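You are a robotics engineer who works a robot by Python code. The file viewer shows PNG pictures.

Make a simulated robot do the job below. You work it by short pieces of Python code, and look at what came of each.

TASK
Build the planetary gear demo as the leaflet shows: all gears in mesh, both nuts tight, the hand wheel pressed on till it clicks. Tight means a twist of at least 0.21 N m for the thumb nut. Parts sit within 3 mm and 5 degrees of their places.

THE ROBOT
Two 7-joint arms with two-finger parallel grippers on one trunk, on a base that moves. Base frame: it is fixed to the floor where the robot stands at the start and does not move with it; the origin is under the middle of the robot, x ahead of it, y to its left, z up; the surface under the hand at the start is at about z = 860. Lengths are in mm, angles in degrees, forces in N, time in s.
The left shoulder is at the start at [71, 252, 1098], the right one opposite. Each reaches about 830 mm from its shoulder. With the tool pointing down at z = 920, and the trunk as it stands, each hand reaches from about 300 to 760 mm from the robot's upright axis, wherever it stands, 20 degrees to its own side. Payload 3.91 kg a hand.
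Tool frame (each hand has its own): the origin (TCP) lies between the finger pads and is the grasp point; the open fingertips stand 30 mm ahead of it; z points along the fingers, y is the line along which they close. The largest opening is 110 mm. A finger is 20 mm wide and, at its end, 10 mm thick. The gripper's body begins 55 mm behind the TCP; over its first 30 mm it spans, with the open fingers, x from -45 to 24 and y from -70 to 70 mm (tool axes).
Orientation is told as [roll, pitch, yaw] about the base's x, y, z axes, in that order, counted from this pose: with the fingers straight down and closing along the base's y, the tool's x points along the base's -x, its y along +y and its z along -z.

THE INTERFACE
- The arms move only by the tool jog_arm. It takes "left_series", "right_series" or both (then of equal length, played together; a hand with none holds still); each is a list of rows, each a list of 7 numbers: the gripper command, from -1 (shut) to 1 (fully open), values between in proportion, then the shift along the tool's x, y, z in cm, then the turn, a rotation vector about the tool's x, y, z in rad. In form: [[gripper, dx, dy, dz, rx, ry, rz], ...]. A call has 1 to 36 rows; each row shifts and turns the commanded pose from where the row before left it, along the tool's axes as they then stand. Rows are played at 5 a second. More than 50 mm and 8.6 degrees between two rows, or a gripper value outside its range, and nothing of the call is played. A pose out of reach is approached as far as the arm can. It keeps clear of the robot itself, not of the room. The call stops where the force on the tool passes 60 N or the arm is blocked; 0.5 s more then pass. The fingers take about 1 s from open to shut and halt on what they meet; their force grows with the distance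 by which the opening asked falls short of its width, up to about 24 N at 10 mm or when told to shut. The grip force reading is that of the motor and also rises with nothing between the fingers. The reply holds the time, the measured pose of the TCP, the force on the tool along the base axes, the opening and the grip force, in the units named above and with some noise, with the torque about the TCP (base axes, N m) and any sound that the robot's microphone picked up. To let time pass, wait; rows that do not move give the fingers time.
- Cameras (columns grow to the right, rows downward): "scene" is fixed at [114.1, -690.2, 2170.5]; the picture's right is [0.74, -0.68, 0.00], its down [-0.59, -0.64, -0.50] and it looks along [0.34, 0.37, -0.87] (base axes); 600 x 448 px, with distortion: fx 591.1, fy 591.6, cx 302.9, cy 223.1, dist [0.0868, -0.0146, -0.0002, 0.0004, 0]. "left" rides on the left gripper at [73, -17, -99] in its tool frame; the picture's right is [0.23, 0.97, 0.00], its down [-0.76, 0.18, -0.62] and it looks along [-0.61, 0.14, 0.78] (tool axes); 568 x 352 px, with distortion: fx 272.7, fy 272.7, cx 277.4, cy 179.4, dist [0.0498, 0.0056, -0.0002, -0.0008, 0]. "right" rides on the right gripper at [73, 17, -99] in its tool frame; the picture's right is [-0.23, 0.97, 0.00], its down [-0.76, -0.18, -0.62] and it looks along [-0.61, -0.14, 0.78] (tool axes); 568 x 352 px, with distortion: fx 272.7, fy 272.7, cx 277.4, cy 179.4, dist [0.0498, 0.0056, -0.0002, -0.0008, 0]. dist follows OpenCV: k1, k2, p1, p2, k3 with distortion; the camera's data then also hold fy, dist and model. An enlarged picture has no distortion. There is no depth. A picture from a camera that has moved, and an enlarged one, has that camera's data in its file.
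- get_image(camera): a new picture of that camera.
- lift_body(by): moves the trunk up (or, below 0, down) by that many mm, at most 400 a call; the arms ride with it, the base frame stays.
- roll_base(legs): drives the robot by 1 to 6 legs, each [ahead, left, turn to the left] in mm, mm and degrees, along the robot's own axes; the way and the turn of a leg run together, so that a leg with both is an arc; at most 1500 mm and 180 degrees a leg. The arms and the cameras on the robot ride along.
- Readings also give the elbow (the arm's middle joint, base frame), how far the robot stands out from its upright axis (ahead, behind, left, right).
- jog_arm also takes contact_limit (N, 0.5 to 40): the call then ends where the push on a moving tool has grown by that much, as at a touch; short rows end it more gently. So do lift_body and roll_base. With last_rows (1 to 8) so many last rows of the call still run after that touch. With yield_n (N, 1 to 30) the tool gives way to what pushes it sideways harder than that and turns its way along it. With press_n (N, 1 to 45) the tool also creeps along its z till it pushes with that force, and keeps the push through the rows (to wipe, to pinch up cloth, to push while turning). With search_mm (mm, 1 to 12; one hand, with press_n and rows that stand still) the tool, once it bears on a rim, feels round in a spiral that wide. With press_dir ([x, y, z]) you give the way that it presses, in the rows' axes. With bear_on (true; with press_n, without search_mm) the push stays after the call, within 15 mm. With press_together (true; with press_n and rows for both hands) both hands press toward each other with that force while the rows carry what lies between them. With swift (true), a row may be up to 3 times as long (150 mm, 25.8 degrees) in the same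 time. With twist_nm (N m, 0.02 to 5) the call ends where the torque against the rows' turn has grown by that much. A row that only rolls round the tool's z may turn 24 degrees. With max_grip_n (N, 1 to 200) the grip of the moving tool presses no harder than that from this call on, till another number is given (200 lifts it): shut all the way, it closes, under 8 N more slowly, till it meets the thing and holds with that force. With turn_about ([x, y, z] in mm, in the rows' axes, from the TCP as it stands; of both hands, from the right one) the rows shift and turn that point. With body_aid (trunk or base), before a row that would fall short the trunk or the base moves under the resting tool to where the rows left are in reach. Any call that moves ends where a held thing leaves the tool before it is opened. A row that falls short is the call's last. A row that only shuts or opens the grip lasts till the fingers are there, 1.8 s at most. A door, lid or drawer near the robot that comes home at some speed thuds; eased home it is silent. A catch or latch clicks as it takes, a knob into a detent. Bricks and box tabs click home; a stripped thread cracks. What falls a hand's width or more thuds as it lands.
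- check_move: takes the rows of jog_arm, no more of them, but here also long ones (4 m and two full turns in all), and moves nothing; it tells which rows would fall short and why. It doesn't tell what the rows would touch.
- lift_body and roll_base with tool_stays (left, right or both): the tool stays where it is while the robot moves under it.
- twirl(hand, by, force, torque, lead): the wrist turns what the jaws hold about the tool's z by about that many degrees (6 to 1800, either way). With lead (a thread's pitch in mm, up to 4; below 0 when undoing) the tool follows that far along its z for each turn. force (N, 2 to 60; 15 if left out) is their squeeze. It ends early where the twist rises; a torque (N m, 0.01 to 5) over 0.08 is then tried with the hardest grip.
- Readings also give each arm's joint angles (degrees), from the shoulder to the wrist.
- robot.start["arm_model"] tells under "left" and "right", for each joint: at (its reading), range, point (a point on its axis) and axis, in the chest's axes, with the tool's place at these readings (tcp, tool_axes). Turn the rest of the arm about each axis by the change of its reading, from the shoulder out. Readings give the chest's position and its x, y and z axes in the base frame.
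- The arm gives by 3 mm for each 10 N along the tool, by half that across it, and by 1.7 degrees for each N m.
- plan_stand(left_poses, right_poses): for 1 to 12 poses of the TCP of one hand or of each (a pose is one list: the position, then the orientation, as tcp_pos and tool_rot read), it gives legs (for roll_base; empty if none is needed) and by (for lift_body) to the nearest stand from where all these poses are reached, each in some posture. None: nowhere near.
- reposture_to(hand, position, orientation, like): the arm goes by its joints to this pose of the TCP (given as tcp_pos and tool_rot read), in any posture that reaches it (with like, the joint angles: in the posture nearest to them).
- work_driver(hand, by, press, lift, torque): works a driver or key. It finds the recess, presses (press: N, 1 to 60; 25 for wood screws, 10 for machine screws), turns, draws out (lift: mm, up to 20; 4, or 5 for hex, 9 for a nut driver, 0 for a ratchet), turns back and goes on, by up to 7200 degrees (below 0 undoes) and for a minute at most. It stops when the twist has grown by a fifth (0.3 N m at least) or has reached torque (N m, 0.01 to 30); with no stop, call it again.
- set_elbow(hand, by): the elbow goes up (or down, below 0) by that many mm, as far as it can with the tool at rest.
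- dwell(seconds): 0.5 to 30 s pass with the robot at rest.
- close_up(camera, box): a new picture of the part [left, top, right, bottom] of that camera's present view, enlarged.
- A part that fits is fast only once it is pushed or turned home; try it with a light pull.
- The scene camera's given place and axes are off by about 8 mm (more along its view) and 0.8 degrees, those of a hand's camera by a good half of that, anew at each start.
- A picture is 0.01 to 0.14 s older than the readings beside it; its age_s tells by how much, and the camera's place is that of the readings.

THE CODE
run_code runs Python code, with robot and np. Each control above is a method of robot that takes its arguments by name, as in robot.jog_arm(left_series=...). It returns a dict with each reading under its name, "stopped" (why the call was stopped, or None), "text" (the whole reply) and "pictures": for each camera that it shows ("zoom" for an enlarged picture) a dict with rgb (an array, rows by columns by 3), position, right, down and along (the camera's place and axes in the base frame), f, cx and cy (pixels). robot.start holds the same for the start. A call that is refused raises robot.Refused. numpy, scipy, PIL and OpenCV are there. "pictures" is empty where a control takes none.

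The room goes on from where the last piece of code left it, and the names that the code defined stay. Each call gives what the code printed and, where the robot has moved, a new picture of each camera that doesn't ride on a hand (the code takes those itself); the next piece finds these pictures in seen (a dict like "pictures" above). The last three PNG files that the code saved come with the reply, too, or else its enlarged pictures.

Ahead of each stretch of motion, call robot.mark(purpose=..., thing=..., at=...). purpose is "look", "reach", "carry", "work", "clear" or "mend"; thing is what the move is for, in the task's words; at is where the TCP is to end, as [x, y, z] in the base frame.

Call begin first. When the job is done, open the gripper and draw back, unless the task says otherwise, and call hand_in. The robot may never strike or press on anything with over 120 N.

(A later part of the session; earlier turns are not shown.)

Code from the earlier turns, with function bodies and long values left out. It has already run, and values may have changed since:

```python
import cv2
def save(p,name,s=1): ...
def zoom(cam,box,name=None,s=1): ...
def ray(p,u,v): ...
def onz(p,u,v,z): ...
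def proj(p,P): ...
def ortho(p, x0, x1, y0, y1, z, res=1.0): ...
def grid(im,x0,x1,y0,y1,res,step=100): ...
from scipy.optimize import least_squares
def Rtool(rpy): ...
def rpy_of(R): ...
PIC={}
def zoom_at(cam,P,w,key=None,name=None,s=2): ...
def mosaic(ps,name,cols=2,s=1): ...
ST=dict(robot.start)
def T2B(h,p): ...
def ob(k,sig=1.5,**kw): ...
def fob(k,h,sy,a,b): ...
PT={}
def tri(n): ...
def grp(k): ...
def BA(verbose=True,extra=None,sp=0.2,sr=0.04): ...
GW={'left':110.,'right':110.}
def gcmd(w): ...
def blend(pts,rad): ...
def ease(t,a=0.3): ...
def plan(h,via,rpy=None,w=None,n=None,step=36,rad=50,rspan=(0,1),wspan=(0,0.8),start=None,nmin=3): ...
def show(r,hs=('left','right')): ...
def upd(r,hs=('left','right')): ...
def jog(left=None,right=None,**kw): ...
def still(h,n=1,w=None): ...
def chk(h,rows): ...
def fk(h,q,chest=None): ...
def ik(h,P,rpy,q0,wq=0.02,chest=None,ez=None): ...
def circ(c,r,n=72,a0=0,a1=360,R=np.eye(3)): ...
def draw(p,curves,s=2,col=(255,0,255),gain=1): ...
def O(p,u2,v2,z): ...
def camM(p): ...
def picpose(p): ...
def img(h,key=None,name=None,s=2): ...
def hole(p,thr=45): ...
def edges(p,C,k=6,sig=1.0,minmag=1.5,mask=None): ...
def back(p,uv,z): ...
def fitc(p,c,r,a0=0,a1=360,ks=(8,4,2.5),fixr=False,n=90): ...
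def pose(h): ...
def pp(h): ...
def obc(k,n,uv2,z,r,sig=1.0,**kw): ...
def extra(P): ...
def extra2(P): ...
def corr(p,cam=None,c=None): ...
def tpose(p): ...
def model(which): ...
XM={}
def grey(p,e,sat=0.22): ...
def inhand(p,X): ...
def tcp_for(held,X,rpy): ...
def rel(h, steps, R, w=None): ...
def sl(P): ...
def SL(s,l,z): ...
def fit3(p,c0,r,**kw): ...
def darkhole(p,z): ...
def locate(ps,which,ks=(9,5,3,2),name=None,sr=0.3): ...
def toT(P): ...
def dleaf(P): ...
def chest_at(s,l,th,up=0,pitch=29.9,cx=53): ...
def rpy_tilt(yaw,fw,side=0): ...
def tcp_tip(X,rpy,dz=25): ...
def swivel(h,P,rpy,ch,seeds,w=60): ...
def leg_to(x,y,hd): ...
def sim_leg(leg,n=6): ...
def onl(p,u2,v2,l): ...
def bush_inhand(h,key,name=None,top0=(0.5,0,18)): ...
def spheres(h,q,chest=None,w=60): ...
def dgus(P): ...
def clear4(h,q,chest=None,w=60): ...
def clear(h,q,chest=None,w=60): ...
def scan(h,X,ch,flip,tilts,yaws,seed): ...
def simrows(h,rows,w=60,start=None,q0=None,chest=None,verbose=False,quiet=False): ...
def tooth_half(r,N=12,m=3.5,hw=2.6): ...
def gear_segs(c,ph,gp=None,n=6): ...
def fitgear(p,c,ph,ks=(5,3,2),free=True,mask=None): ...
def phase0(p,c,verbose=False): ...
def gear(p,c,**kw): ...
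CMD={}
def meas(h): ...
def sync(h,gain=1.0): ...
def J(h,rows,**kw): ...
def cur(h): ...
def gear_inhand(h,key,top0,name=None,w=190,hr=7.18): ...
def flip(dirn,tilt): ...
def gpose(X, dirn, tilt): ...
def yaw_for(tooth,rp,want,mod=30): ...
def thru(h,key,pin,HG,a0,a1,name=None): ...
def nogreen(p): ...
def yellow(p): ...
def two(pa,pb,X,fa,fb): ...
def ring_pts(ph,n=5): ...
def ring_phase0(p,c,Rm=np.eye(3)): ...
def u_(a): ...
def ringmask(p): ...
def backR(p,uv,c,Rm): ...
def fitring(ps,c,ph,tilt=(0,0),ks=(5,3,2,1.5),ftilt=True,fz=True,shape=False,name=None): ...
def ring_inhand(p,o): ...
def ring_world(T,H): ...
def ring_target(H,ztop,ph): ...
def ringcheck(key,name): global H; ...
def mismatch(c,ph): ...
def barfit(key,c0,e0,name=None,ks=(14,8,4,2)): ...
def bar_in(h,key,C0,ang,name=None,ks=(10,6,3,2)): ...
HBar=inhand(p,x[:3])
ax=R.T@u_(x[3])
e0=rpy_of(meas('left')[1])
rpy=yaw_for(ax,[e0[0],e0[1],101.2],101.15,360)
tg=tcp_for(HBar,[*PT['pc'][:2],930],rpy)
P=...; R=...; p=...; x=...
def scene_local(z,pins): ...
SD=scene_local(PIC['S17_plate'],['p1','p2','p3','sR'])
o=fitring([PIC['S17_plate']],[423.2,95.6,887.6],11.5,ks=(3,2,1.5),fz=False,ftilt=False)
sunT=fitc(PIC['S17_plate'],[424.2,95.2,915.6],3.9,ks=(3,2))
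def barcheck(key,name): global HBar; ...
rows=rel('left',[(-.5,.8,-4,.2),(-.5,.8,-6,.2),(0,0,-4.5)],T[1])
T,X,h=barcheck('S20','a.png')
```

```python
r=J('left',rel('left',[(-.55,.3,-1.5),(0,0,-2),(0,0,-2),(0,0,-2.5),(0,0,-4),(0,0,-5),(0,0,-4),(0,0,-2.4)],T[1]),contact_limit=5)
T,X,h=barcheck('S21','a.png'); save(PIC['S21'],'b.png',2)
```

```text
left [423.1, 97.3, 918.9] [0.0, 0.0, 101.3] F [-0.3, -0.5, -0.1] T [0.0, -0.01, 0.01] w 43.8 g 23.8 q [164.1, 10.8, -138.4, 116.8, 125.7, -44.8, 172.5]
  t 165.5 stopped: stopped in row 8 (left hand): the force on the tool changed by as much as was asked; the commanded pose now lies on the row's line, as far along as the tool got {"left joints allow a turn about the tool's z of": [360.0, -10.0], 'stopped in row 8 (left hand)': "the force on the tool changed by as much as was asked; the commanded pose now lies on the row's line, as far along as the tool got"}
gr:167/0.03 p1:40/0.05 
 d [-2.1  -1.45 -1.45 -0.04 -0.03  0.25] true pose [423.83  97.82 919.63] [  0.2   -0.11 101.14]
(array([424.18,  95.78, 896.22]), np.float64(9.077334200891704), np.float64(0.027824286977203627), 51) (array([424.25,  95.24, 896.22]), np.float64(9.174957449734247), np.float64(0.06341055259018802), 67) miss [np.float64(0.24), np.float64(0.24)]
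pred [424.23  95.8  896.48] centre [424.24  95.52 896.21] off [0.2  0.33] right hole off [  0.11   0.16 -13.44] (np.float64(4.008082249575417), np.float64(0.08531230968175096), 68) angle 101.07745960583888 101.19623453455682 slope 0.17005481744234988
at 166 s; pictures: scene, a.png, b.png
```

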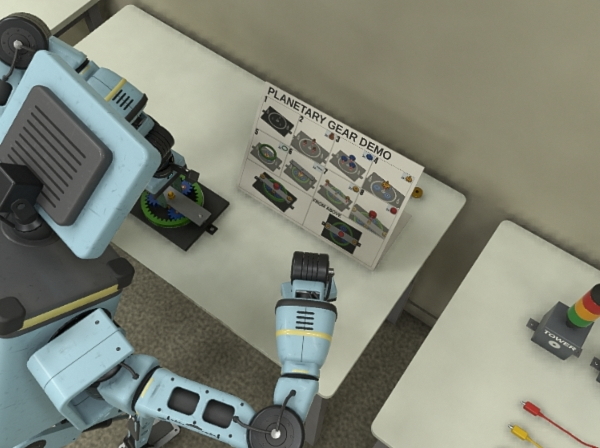

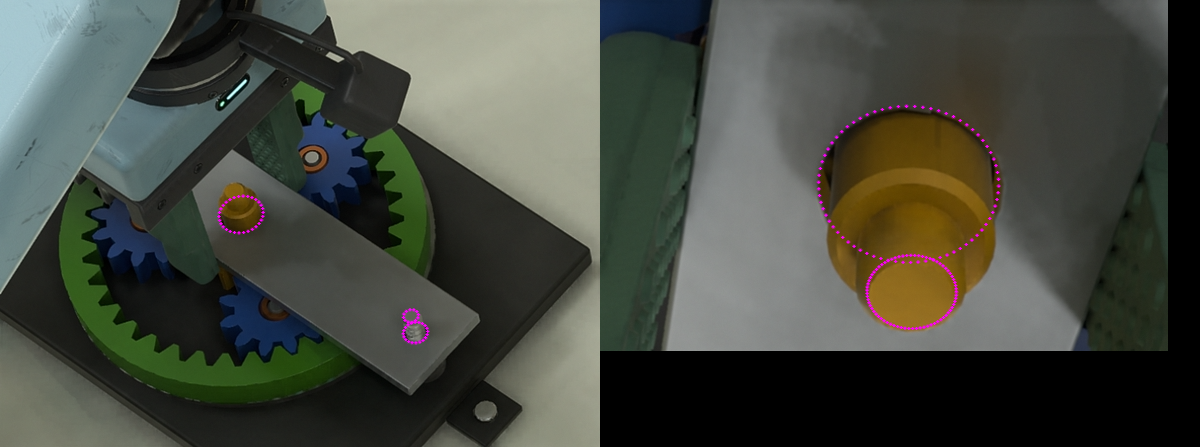

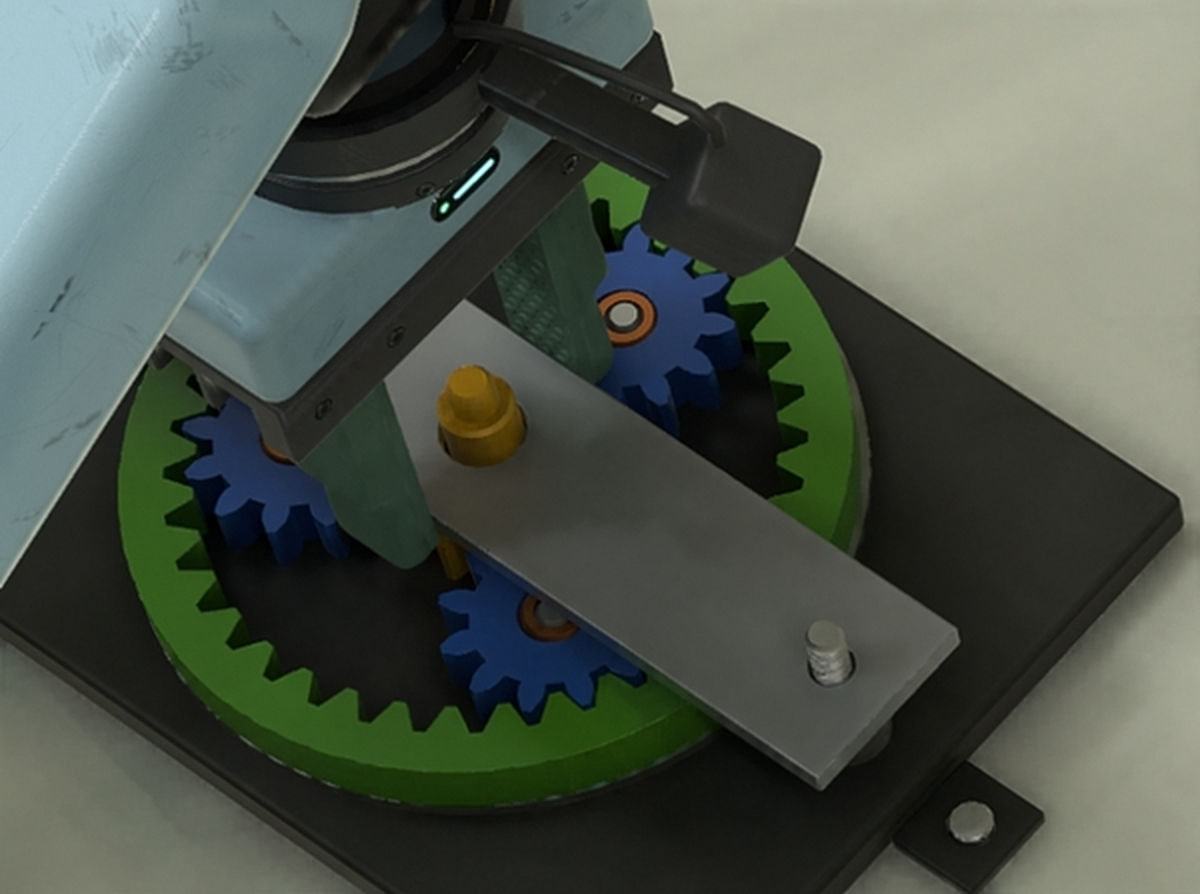

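```python
import inspect
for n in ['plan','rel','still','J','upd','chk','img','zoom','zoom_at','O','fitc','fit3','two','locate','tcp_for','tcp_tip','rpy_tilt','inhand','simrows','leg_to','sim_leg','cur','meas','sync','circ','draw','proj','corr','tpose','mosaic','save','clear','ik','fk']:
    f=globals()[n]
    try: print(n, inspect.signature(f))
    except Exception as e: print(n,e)
print(ST.keys() if hasattr(ST,'keys') else ST)
print(pose('left'),pose('right'),GW,CMD)
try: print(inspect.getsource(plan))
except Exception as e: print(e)
p=img('right','R35','r.png'); p=img('left','L35','l.png'); p=img('scene','S35','s.png')
```

```text
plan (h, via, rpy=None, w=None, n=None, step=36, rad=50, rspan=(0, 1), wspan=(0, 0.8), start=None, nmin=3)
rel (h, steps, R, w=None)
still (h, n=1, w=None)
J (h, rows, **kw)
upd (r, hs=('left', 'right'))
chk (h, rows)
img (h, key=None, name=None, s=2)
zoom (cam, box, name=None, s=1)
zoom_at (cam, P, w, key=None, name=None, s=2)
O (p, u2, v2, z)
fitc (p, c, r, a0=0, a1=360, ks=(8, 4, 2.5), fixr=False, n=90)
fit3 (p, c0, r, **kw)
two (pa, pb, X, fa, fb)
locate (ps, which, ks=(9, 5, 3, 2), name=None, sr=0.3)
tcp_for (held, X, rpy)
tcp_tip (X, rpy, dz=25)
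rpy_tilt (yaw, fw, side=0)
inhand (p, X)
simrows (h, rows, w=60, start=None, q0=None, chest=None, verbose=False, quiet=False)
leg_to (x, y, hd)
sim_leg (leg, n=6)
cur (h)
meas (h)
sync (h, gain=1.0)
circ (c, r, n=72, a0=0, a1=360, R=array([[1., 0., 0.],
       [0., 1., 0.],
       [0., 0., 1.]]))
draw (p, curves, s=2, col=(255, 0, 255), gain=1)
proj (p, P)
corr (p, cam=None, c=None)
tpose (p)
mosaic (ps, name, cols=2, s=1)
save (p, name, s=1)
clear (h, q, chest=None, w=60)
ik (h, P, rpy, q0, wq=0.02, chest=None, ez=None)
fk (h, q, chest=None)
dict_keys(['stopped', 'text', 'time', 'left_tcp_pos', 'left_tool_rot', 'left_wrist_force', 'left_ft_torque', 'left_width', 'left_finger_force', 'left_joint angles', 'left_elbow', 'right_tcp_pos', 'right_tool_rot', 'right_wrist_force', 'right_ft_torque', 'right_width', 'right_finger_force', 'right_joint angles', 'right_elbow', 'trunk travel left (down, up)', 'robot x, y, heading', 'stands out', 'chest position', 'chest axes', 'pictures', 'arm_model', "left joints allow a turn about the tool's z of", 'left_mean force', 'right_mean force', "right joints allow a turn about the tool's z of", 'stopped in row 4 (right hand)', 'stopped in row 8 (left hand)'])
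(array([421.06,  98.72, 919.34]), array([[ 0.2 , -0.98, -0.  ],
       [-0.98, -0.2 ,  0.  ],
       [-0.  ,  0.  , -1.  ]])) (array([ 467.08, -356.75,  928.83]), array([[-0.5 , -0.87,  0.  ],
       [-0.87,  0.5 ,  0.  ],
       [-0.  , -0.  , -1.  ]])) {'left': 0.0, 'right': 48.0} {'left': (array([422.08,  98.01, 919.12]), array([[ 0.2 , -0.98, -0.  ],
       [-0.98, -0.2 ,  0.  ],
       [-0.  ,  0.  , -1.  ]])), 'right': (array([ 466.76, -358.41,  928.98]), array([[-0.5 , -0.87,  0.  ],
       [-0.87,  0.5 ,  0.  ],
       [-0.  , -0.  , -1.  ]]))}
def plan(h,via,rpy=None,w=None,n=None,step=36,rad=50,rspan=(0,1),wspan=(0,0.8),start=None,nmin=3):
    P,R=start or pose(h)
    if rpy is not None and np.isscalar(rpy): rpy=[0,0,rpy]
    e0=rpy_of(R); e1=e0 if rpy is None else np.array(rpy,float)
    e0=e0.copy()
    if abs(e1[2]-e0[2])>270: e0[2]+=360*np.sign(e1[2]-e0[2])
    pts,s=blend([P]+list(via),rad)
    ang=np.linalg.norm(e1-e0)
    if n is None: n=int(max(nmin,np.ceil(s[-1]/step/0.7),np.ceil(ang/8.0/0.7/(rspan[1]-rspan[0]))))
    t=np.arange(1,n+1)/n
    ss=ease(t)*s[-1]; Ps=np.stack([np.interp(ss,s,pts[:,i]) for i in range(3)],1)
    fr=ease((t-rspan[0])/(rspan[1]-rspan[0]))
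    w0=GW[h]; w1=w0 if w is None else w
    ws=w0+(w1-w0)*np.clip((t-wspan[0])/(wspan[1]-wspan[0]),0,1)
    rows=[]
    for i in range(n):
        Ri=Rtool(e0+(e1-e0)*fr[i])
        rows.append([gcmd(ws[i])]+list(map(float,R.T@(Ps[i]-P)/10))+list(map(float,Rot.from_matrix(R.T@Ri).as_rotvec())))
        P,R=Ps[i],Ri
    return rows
at 166 s; pictures: r.png, l.png, s.png
```

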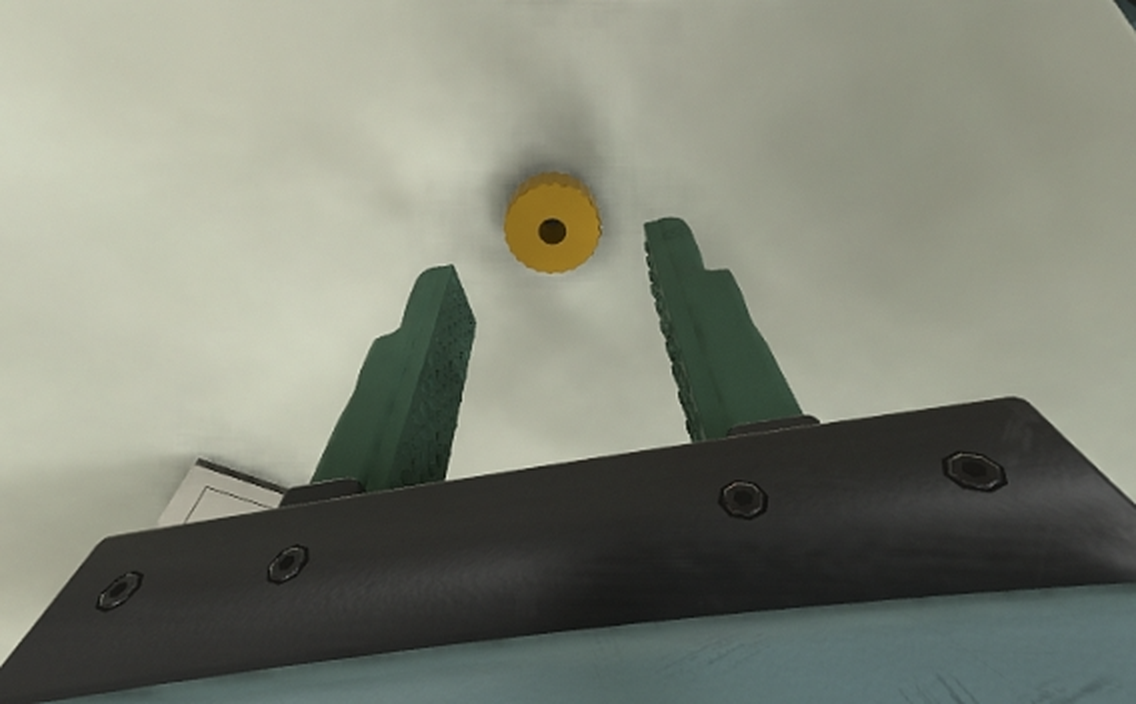

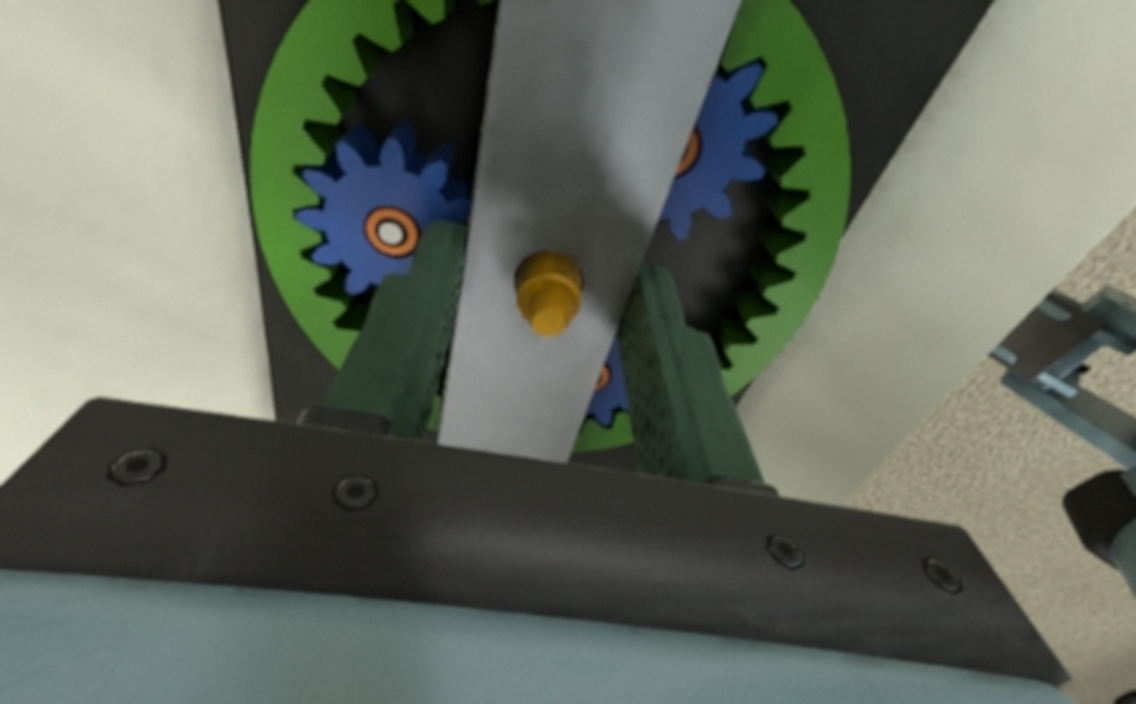

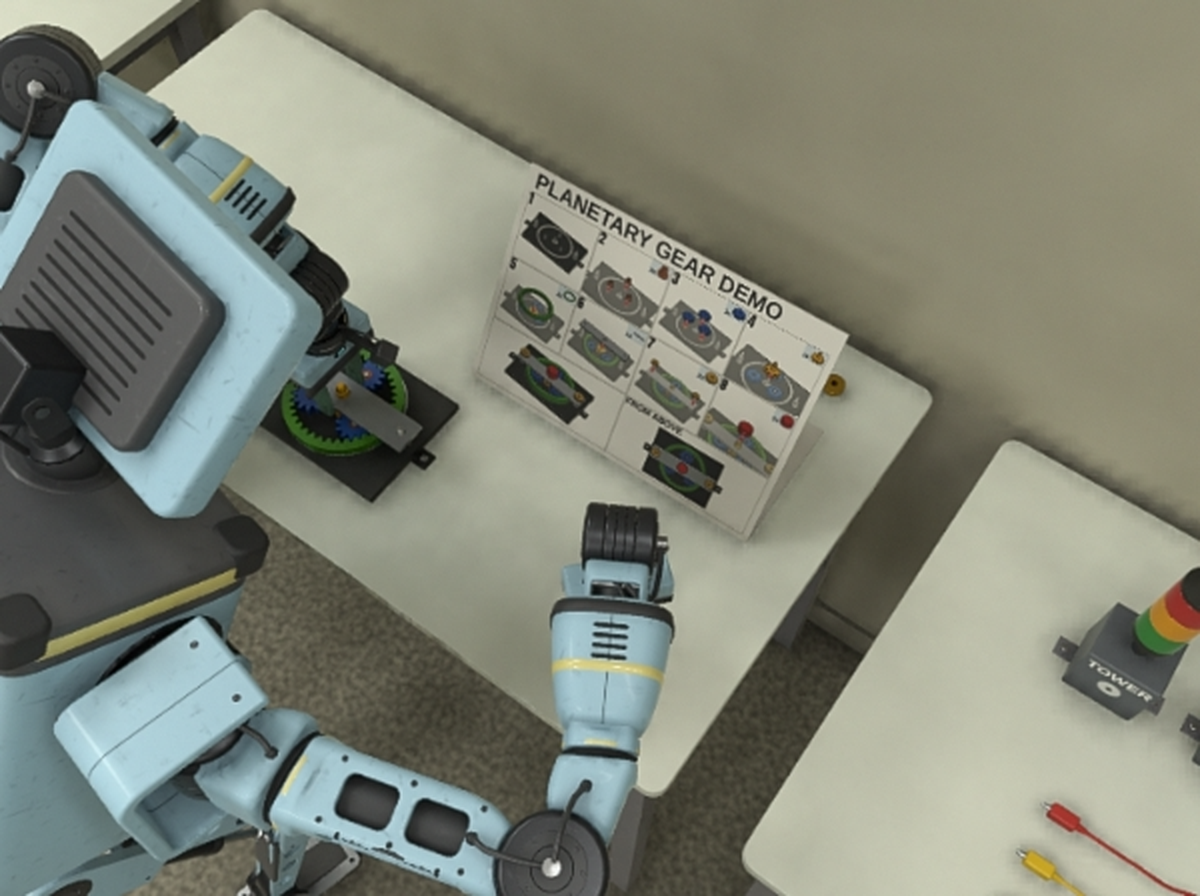

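```python
print(O(PIC['R35'],552,231,874.5), O(PIC['R34_n1'],565,380,874.5))
```

```text
[ 466.83 -358.29  874.5 ] [ 466.81 -358.01  874.5 ]
at 166 s; pictures: none, as the robot has not moved
```

```python
z=zoom_at('right',[466.8,-358.2,874.5],170,'R35z')
c1=fitc(z,[466.8,-358.2,874.5],4.2); print(c1)
c2=fitc(z,c1[0],15,a0=-20,a1=140); print(c2)
save_im=lambda im,n: cv2.imwrite(n,im[:,:,::-1])
save_im(draw(z,[circ(c1[0],c1[1],24),circ(c2[0],c2[1],48)]),'a.png')
zoom('scene',[310,170,410,245],'b.png',2)
print(list(PIC.keys()))
```

```text
(array([ 466.88, -357.98,  874.5 ]), np.float64(4.1881878854103425), np.float64(0.0172904479227447), 90)
(array([ 466.67, -358.17,  874.5 ]), np.float64(14.460447714455134), np.float64(0.13614505547714995), 90)
['L0_base', 'L0_bA', 'L0_bar', 'S0_base', 'S0_parts', 'S0_back', 'S0_left', 'R0_parts', 'R0_base', 'R0_ring', 'L0_base2', 'left_f-1', 'left_f1', 'right_f-1', 'right_f1', 'L1_bA', 'L1_full', 'S1_bA', 'L1_c1', 'L1_c2', 'L2_bA', 'L2_lin', 'L2_full', 'L2_bA2', 'L3_bA', 'L4_bA', 'L5_bA', 'L6_full', 'L6_bA', 'L6_pc', 'L6_p2', 'L6_sL', 'L6_lin', 'L6_bar', 'L6_ring', 'L7_ring', 'S7_p1', 'L8_ring', 'L8_b', 'L9_full', 'L9_h1', 'L9_hc', 'L9_h2', 'R1_bB', 'R1_full', 'R1_sun', 'R1_leaf', 'R2_bB', 'R3_bB', 'R3_b', 'R4_ring', 'R4_b', 'R4_pc', 'R4_sL', 'R5_ring', 'R5_b', 'S10_robot', 'R6_full', 'R7_full', 'L10_full', 'R7_bC', 'R7_leaf', 'R8_full', 'R8_pl', 'R8_n2', 'R8_bC', 'R8_gus', 'R9_bC', 'R9_full', 'R9_n2', 'R10_b', 'S11_wall', 'S11_arm', 'R11_ring', 'R11_b', 'R12_ring', 'R12_b', 'R12_sR', 'S12_parts', 'R13_pl', 'R13_n1', 'R13_sun', 'R14_pl', 'R15_pl', 'R16_ring', 'R16_pl', 'R17_ring', 'R17_b', 'R17_c', 'R18_ring', 'R18_b', 'S13_plate', 'R19_ring', 'R19_wheel', 'L11_full', 'L11_pl3', 'L11_pl2', 'L12_pl', 'L12_pl2', 'L12_full', 'L13_pl',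 'L14_ring', 'L14_pl', 'L15_ring', 'L15_c', 'L16_ring', 'L16_b', 'L17_pl2', 'L17_full', 'L18_pl', 'L19_pl', 'L20_full', 'S14_plate', 'L20_ring', 'L20_pl', 'L21_ring', 'L21_c', 'L22_ring', 'L22_b', 'R20_sun', 'L23_plate', 'S15_plate', 'R21_sun', 'R22_sun', 'R23_ring', 'L24_plate', 'L24_sun', 'R23_sun', 'R24_ring', 'R25_ring', 'L25_plate', 'R26_ring', 'S16_plate', 'R27_ring', 'R28_ring', 'L26_plate', 'R29_ring', 'L30_plate', 'R30_ring', 'L31_plate', 'R31_ring', 'L32_plate', 'R32_ring', 'L33_plate', 'R33_ring', 'R34_n1', 'L34_full', 'S17_plate', 'L34_hc', 'L34_h2', 'L35_bar', 'L36_bar', 'L37_full', 'L37_bar', 'S18_plate', 'S19', 'S20', 'S21', 'R35', 'L35', 'S35', 'R35z']
at 166 s; pictures: a.png, b.png
```

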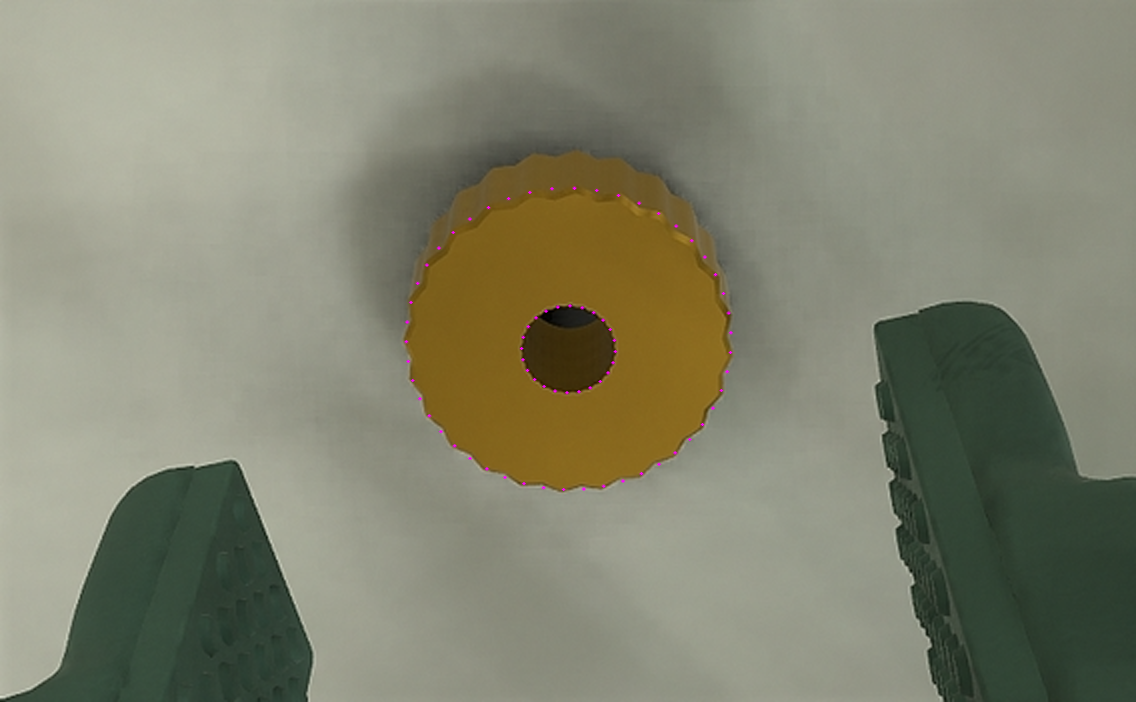

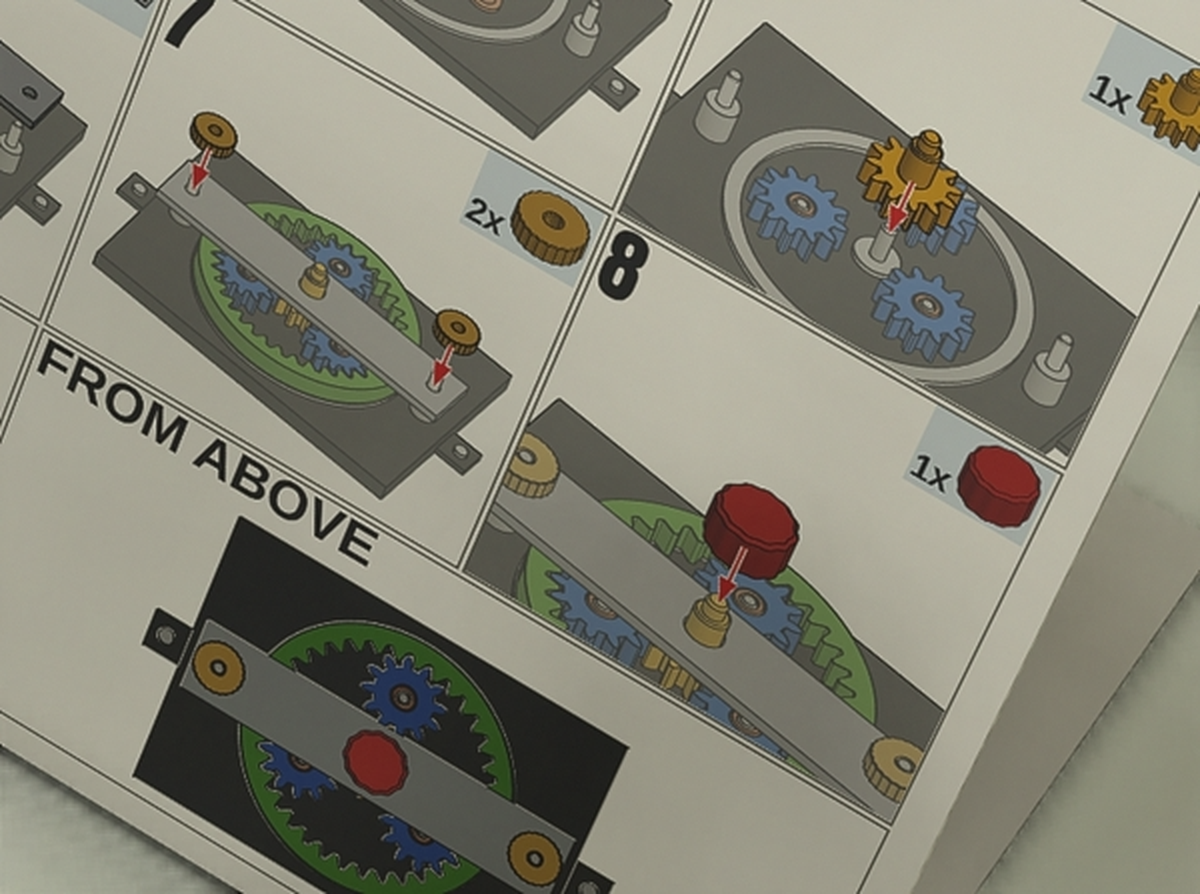

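```python
print(ST["left joints allow a turn about the tool's z of"], ST["right joints allow a turn about the tool's z of"], ST['right_joint angles'])
def view(h,P,rpy,X):
    p=PIC['L35' if h=='left' else 'R35']; P0,R0=picpose(p); R=Rtool(rpy)
    Xl=(np.atleast_2d(X)-P)@R@R0.T+P0
    return proj(corr(p),Xl)*2
tg=np.array([PT['sL'],PT['sR'],[424.2,94.9,915]])
for P,rpy in [([360,360,1010],[0,-35,-60]),([380,360,1010],[0,-35,-70]),([400,370,1010],[-45,0,0]),([410,370,1010],[-45,-10,-10]),([400,370,1010],[-35,-20,-20]),([425,365,1000],[0,72,92]),([410,370,1010],[-50,15,20])]:
    print(P,rpy,view('left',np.array(P,float),rpy,tg).round().tolist(),'toolz',Rtool(rpy)[:,2])
    rows=plan('left',[[422,100,985],P],rpy,w=56,rspan=(0.12,1),start=cur('left'))
    chk('left',rows); simrows('left',rows)
```

```text
[360.0, -10.0] [190.0, -150.0] [116.0, 69.0, -82.0, 111.1, 90.2, -94.5, -18.3]
[360, 360, 1010] [0, -35, -60] [[437.0, 248.0], [368.0, 328.0], [394.0, 304.0]] toolz [ 0.29 -0.5  -0.82]
left 34 left hand would fall short: row 22, 23, 24, 25, 26, 27, 28, 29, 30, 31, 33 (row 22: joint 4 at its end (1 is at the shoulder); short by 11.0 mm and 6.0 degrees; another posture of the arm reaches the last pose; with body_aid the robot looks for a place from which the rows are in reach)
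sim: max ik err 9.6, min leaflet 134 (row 0, sphere 32), wall 412, table 50 q end [ 163.  102. -114.  134.  111.  -77.  -24.] el [ -387. -1082.  1063.]
[380, 360, 1010] [0, -35, -70] [[457.0, 251.0], [420.0, 340.0], [433.0, 313.0]] toolz [ 0.2  -0.54 -0.82]
left 36 every row is in reach
sim: max ik err 0.0, min leaflet 134 (row 0, sphere 32), wall 402, table 50 q end [ 169.   96. -123.  127.  117.  -77.  -36.] el [ -360. -1078.  1082.]
[400, 370, 1010] [-45, 0, 0] [[434.0, 88.0], [263.0, 46.0], [326.0, 64.0]] toolz [ 0.   -0.71 -0.71]
left 23 every row is in reach
sim: max ik err 0.0, min leaflet 134 (row 0, sphere 32), wall 356, table 51 q end [ 168.   89. -131.  112.  135.  -78.   21.] el [ -332. -1071.  1109.]
[410, 370, 1010] [-45, -10, -10] [[441.0, 98.0], [298.0, 106.0], [348.0, 105.0]] toolz [-0.   -0.72 -0.7 ]
left 25 every row is in reach
sim: max ik err 0.0, min leaflet 134 (row 0, sphere 32), wall 346, table 51 q end [ 166.   87. -131.  110.  137.  -77.    5.] el [ -324. -1068.  1117.]
[400, 370, 1010] [-35, -20, -20] [[401.0, 134.0], [273.0, 171.0], [318.0, 160.0]] toolz [ 0.07 -0.63 -0.77]
left 26 every row is in reach
sim: max ik err 0.0, min leaflet 134 (row 0, sphere 32), wall 372, table 50 q end [ 168.   90. -128.  116.  128.  -77.   -1.] el [ -337. -1073.  1105.]
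[425, 365, 1000] [0, 72, 92] [[581.0, 180.0], [551.0, -3.0], [566.0, 68.0]] toolz [ 0.03 -0.95 -0.31]
left 15 every row is in reach
sim: max ik err 0.0, min leaflet 135 (row 0, sphere 32), wall 329, table 53 q end [ 156.   87. -135.  103.  164.  -71.   86.] el [ -322. -1067.  1107.]
[410, 370, 1010] [-50, 15, 20] [[522.0, 4.0], [349.0, -146.0], [415.0, -85.0]] toolz [ 0.11 -0.78 -0.62]
left 20 every row is in reach
sim: max ik err 0.0, min leaflet 134 (row 0, sphere 32), wall 363, table 51 q end [ 169.   92. -133.  112.  137.  -72.   43.] el [ -345. -1075.  1093.]
at 166 s; pictures: scene
```

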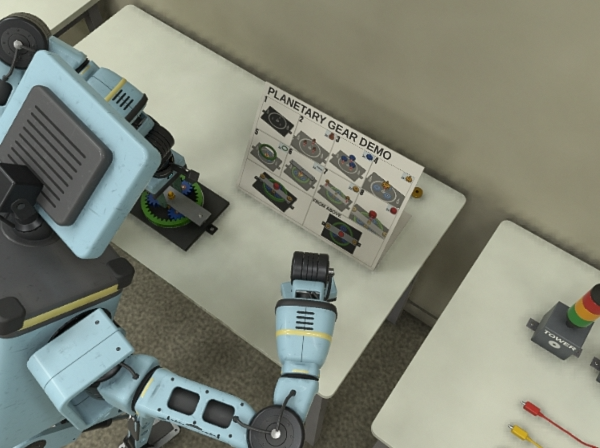

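```python
z=PIC['R35z']; Pz,Rz_=picpose(z)
tgt=tcp_for([0,0,18.5],[466.8,-358.05,874.5],rpy_of(CMD['right'][1]))
print(Pz,tgt,rpy_of(CMD['right'][1]))
rr=plan('right',[tgt],[0,0,60],w=44,n=5,start=(Pz,CMD['right'][1]))
GW['left']=56
lr=still('left',2)+plan('left',[[422,100,985],[425,365,992]],[0,76,90],w=56,rspan=(0.15,1),start=cur('left'),n=17)
robot.mark(purpose='clear',thing='bar',at=[425,365,992])
r=J('left',lr)
robot.mark(purpose='reach',thing='thumb nut',at=[float(x) for x in tgt])
r=J('right',rr)
z=zoom_at('right',[466.8,-358.2,874.5],200,'R36z')
c1=fitc(z,[466.8,-358.2,874.5],4.2); print(c1, inhand(z,c1[0]))
save_im(draw(z,[circ(c1[0],c1[1],24),circ(c1[0],15,48)]),'a.png')
p=img('left','L38','l.png')
```

```text
[ 467.08 -356.75  928.83] [ 466.79 -358.06  893.  ] [-0.02 -0.04 60.06]
left [423.4, 357.2, 992.3] [-0.6, 73.6, 90.2] F [0.0, 0.1, 0.2] T [0.02, -0.03, 0.01] w 55.7 g 0.1 q [133.9, 86.7, -113.7, 102.7, 164.6, -71.3, 85.0]
  t 169.8 stopped: None {'left hand out of reach, approached as far as the arm can': 'row 18 (row 18: joint 5 at its end (1 is at the shoulder); short by 5.0 mm and 2.0 degrees)', "left joints allow a turn about the tool's z of": [250.0, -80.0]}
right [466.4, -360.2, 893.9] [-0.1, 0.0, 60.2] F [-0.3, -0.8, -0.1] T [-0.01, -0.03, -0.01] w 42.7 g 0.0 q [112.2, 69.3, -83.2, 111.2, 87.2, -90.5, -18.6]
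  t 171.2 stopped: None {"right joints allow a turn about the tool's z of": [190.0, -150.0]}
(array([ 466.61, -358.96,  874.5 ]), np.float64(4.122211495841003), np.float64(0.01569391245208962), 90) [ 0.99  0.15 17.83]
at 171 s; pictures: scene, a.png, l.png
```

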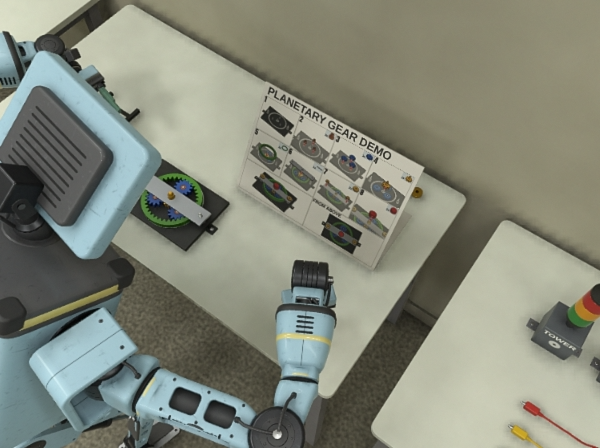

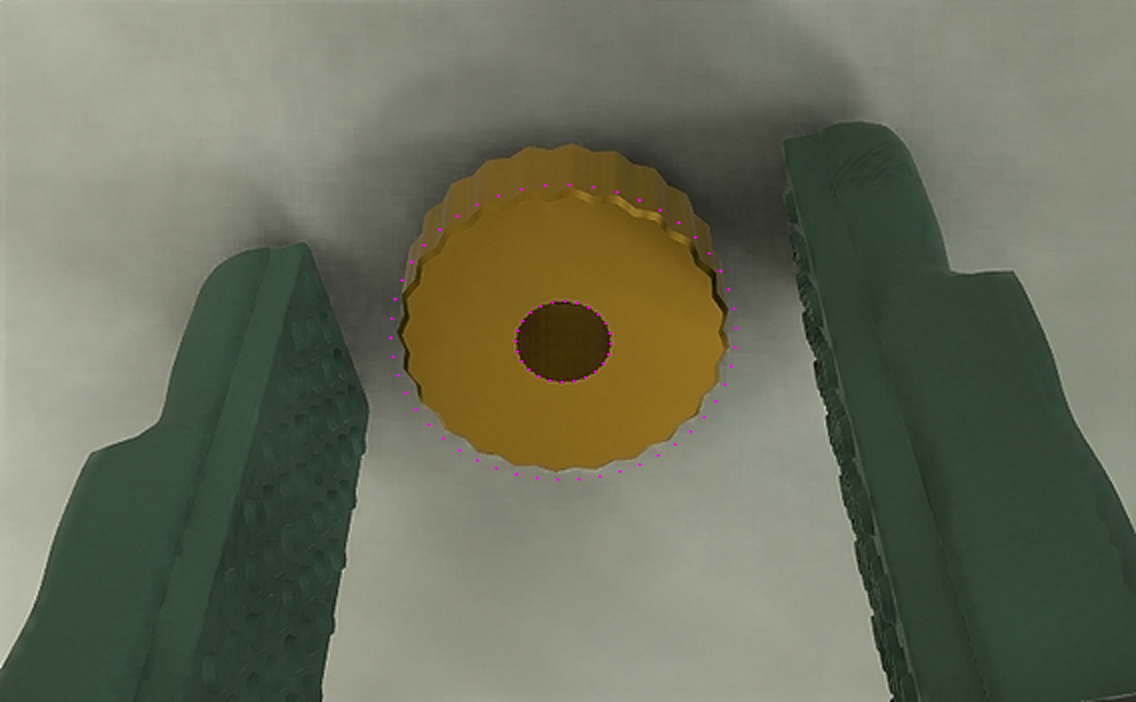

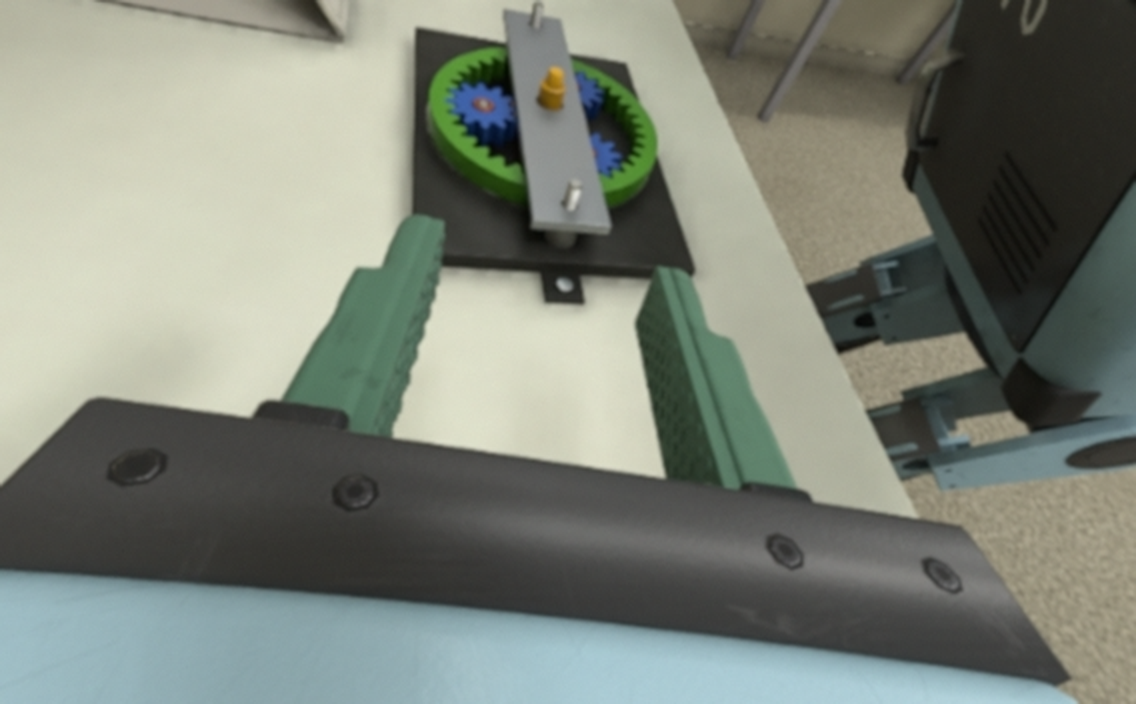

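```python
za,zb=PIC['R35z'],PIC['R36z']
def ray_tool(p,X):
    P,R=tpose(p); o=R.T@(corr(p)['position']-P); x=inhand(p,X); return o,(x-o)/np.linalg.norm(x-o)
def meet(rays):
    A=np.zeros((3,3)); b=np.zeros(3)
    for o,d in rays: M=np.eye(3)-np.outer(d,d); A+=M; b+=M@o
    return np.linalg.solve(A,b)
ca=fitc(za,[466.8,-358.2,874.5],4.2); cb=fitc(zb,[466.8,-358.2,874.5],4.2)
oa,da=ray_tool(za,ca[0]); ob,db=ray_tool(zb,cb[0])
mv=np.array(rr)[:,1:4].sum(0)*10; print('move',mv, 'cam',oa)
print('tri',meet([(oa-mv,da),(ob,db)]))
# outer peak radius
def nut_r(p,c):
    e=edges(p,circ(c,14.3,300,-30,150),6); X=back(p,e,c[2]); r=np.linalg.norm((X-c)[:,:2],axis=1); return np.percentile(r,[5,50,95])
print(nut_r(za,ca[0]),inhand(za,ca[0]),nut_r(zb,cb[0]),inhand(zb,cb[0]))
for zz in (19,20,21,22,23): print(zz, ob+db*(zz-ob[2])/db[2])
s=zoom_at('scene',[466.8,-358.2,874.5],100,'S22n1','s.png')
```

```text
move [ 1.29 -0.39 35.83] cam [ 71.43  16.49 -97.32]
tri [-1.69 -0.46 22.2 ]
[13.99 14.27 14.54] [ 1.31 -0.42 54.33] [13.64 13.94 14.28] [ 0.99  0.15 17.83]
19 [ 0.27 -0.02 19.  ]
20 [-0.34 -0.16 20.  ]
21 [-0.95 -0.3  21.  ]
22 [-1.56 -0.44 22.  ]
23 [-2.17 -0.58 23.  ]
at 171 s; pictures: s.png
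```

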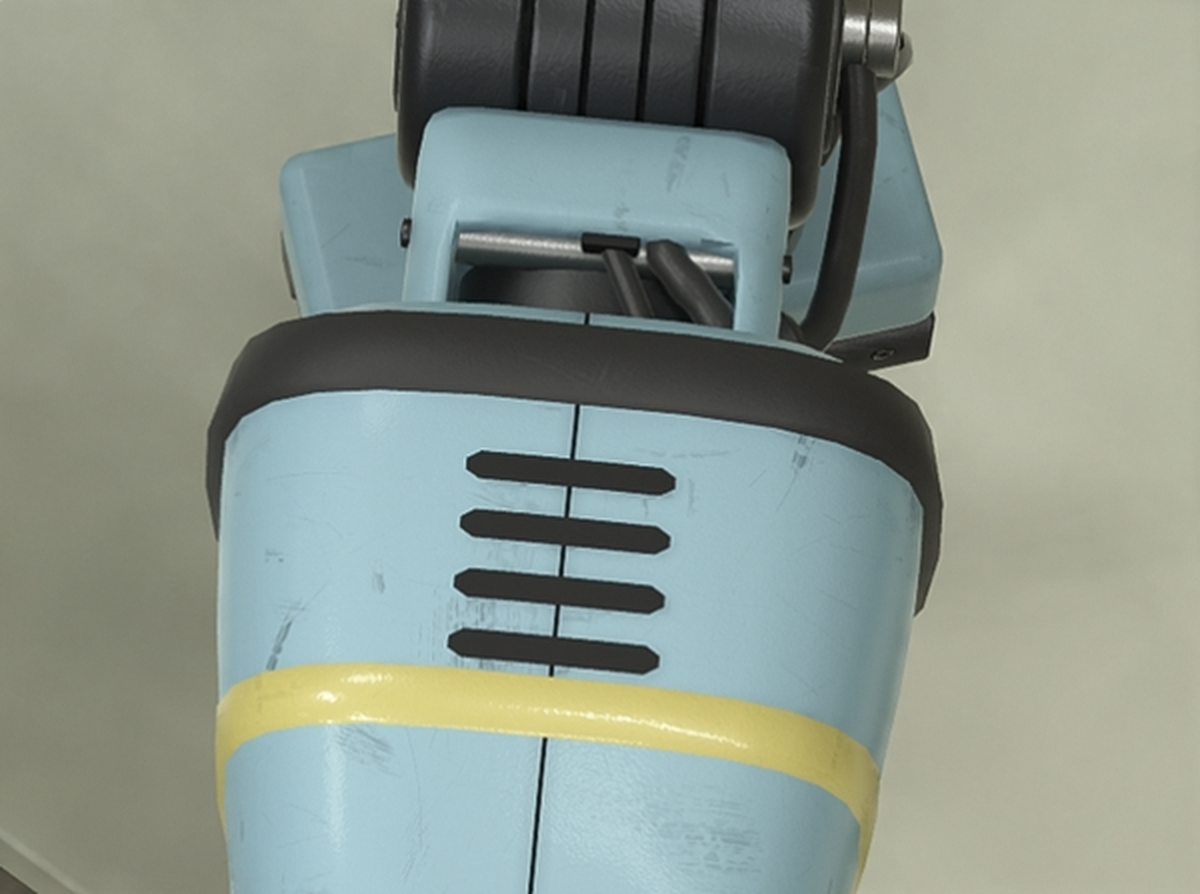

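```python
r=J('right',[[gcmd(38),-0.17,-0.03,0.05,0,0,0]]+still('right',1,0),max_grip_n=200)
z=zoom_at('right',[467.3,-357.2,872],200,'R37z')
P,R=tpose(z); g=P+R@[0,0,22]
c1=fitc(z,g,4.25); print(c1, inhand(z,c1[0]),nut_r(z,c1[0]))
save_im(draw(z,[circ(c1[0],c1[1],24),circ(c1[0]-[0,0,0.5],15,48),circ(c1[0]-[0,0,10],15,48)]),'a.png')
```

```text
right [467.9, -358.6, 893.5] [-0.1, 0.0, 60.2] F [0.7, 0.3, -0.6] T [-0.01, 0.01, -0.01] w 28.6 g 23.6 q [112.1, 69.0, -83.2, 111.0, 87.1, -90.5, -18.5]
  t 171.8 stopped: None {"right joints allow a turn about the tool's z of": [190.0, -150.0]}
(array([ 468.35, -358.31,  871.23]), np.float64(4.289806197594558), np.float64(0.018219497835946896), 90) [-0.59 -0.42 22.  ] [14.11 14.43 14.77]
at 172 s; pictures: scene, a.png
```

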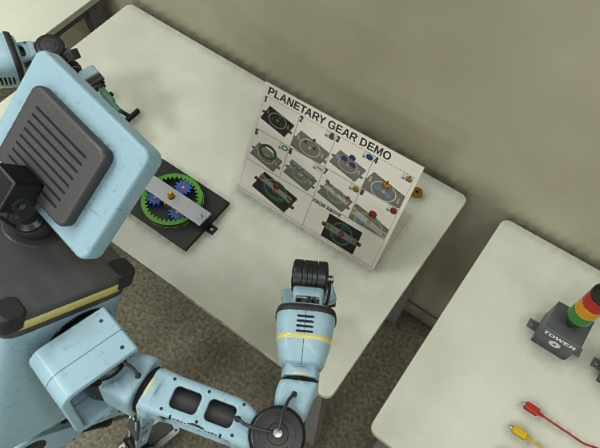

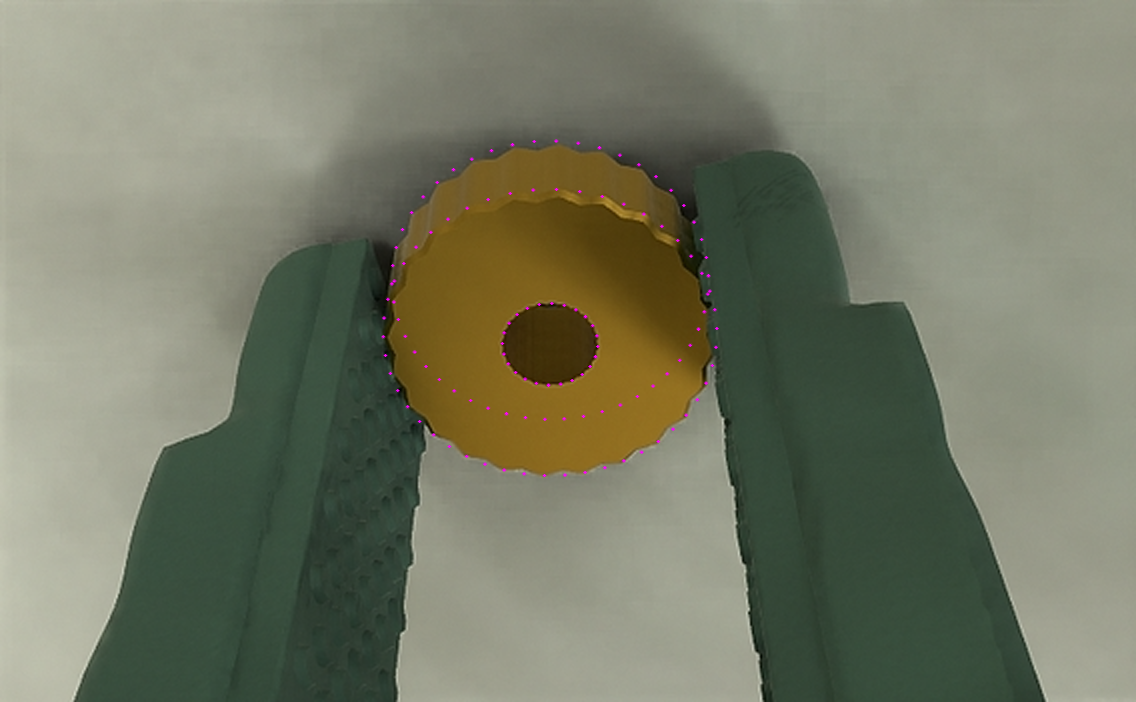

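```python
held=np.array([-0.6,-0.4,34.5])
tgt=tcp_for(held,PT['sR']+np.array([0,0,44]),[0,0,150])
P0=cur('right')[0]
rows=plan('right',[[P0[0]-3,P0[1]+15,985],[445,-60,995],tgt],[0,0,150],rspan=(0.1,0.95),start=cur('right'))
chk('right',rows); print(simrows('right',rows,w=30))
```

```text
right 19 every row is in reach
sim: max ik err 0.0, min leaflet 154 (row 18, sphere 32), wall 404, table 27 q end [ 123.   15.  -80.  102.   95. -100.  -62.] el [-238. -134. 1121.]
(np.float64(153.7546454251196), np.float64(403.59442636998494))
at 172 s; pictures: scene
```

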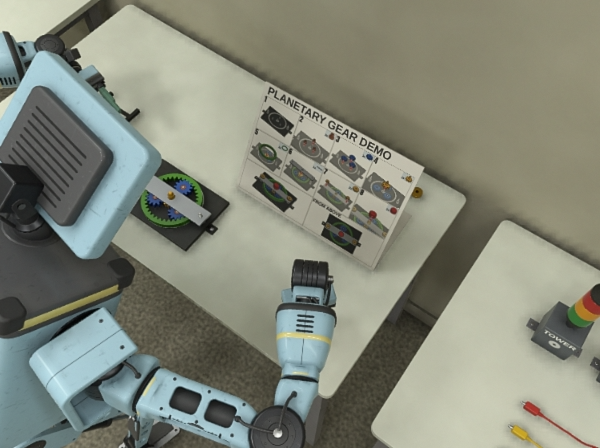

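```python
print([j['range'] for j in robot.start['arm_model']['right']['joints']] if 'joints' in robot.start['arm_model']['right'] else robot.start['arm_model']['right'].keys())
zoom_at('left',PT['sR'],96,'L38_sR'); zoom_at('left',PT['sL'],96,'L38_sL'); zoom_at('left',[424,95,900],200,'L38_plate'); zoom_at('left',[424,95,905],96,'L38_sun'); zoom_at('scene',[435,40,900],100,'S23_plate')
robot.mark(purpose='carry',thing='thumb nut',at=[442.4,1.9,942.0])
r=J('right',rows)
p=img('right','R38','r.png'); z=zoom_at('right',PT['sR']+np.array([0,0,20]),180,'R38z','a.png'); zoom_at('scene',[435,40,900],100,'S24_plate','s.png')
```

```text
dict_keys(['at', 'range', 'point', 'axis', 'slides', 'tcp', 'tool_axes'])
right [442.5, 1.3, 987.8] [0.1, 0.3, 149.8] F [0.2, 0.2, 0.5] T [0.0, -0.01, -0.01] w 28.6 g 23.9 q [122.8, 14.9, -79.6, 102.3, 95.0, -100.5, -62.0]
  t 175.9 stopped: None {"right joints allow a turn about the tool's z of": [260.0, -110.0]}
at 176 s; pictures: scene, r.png, a.png, s.png
```

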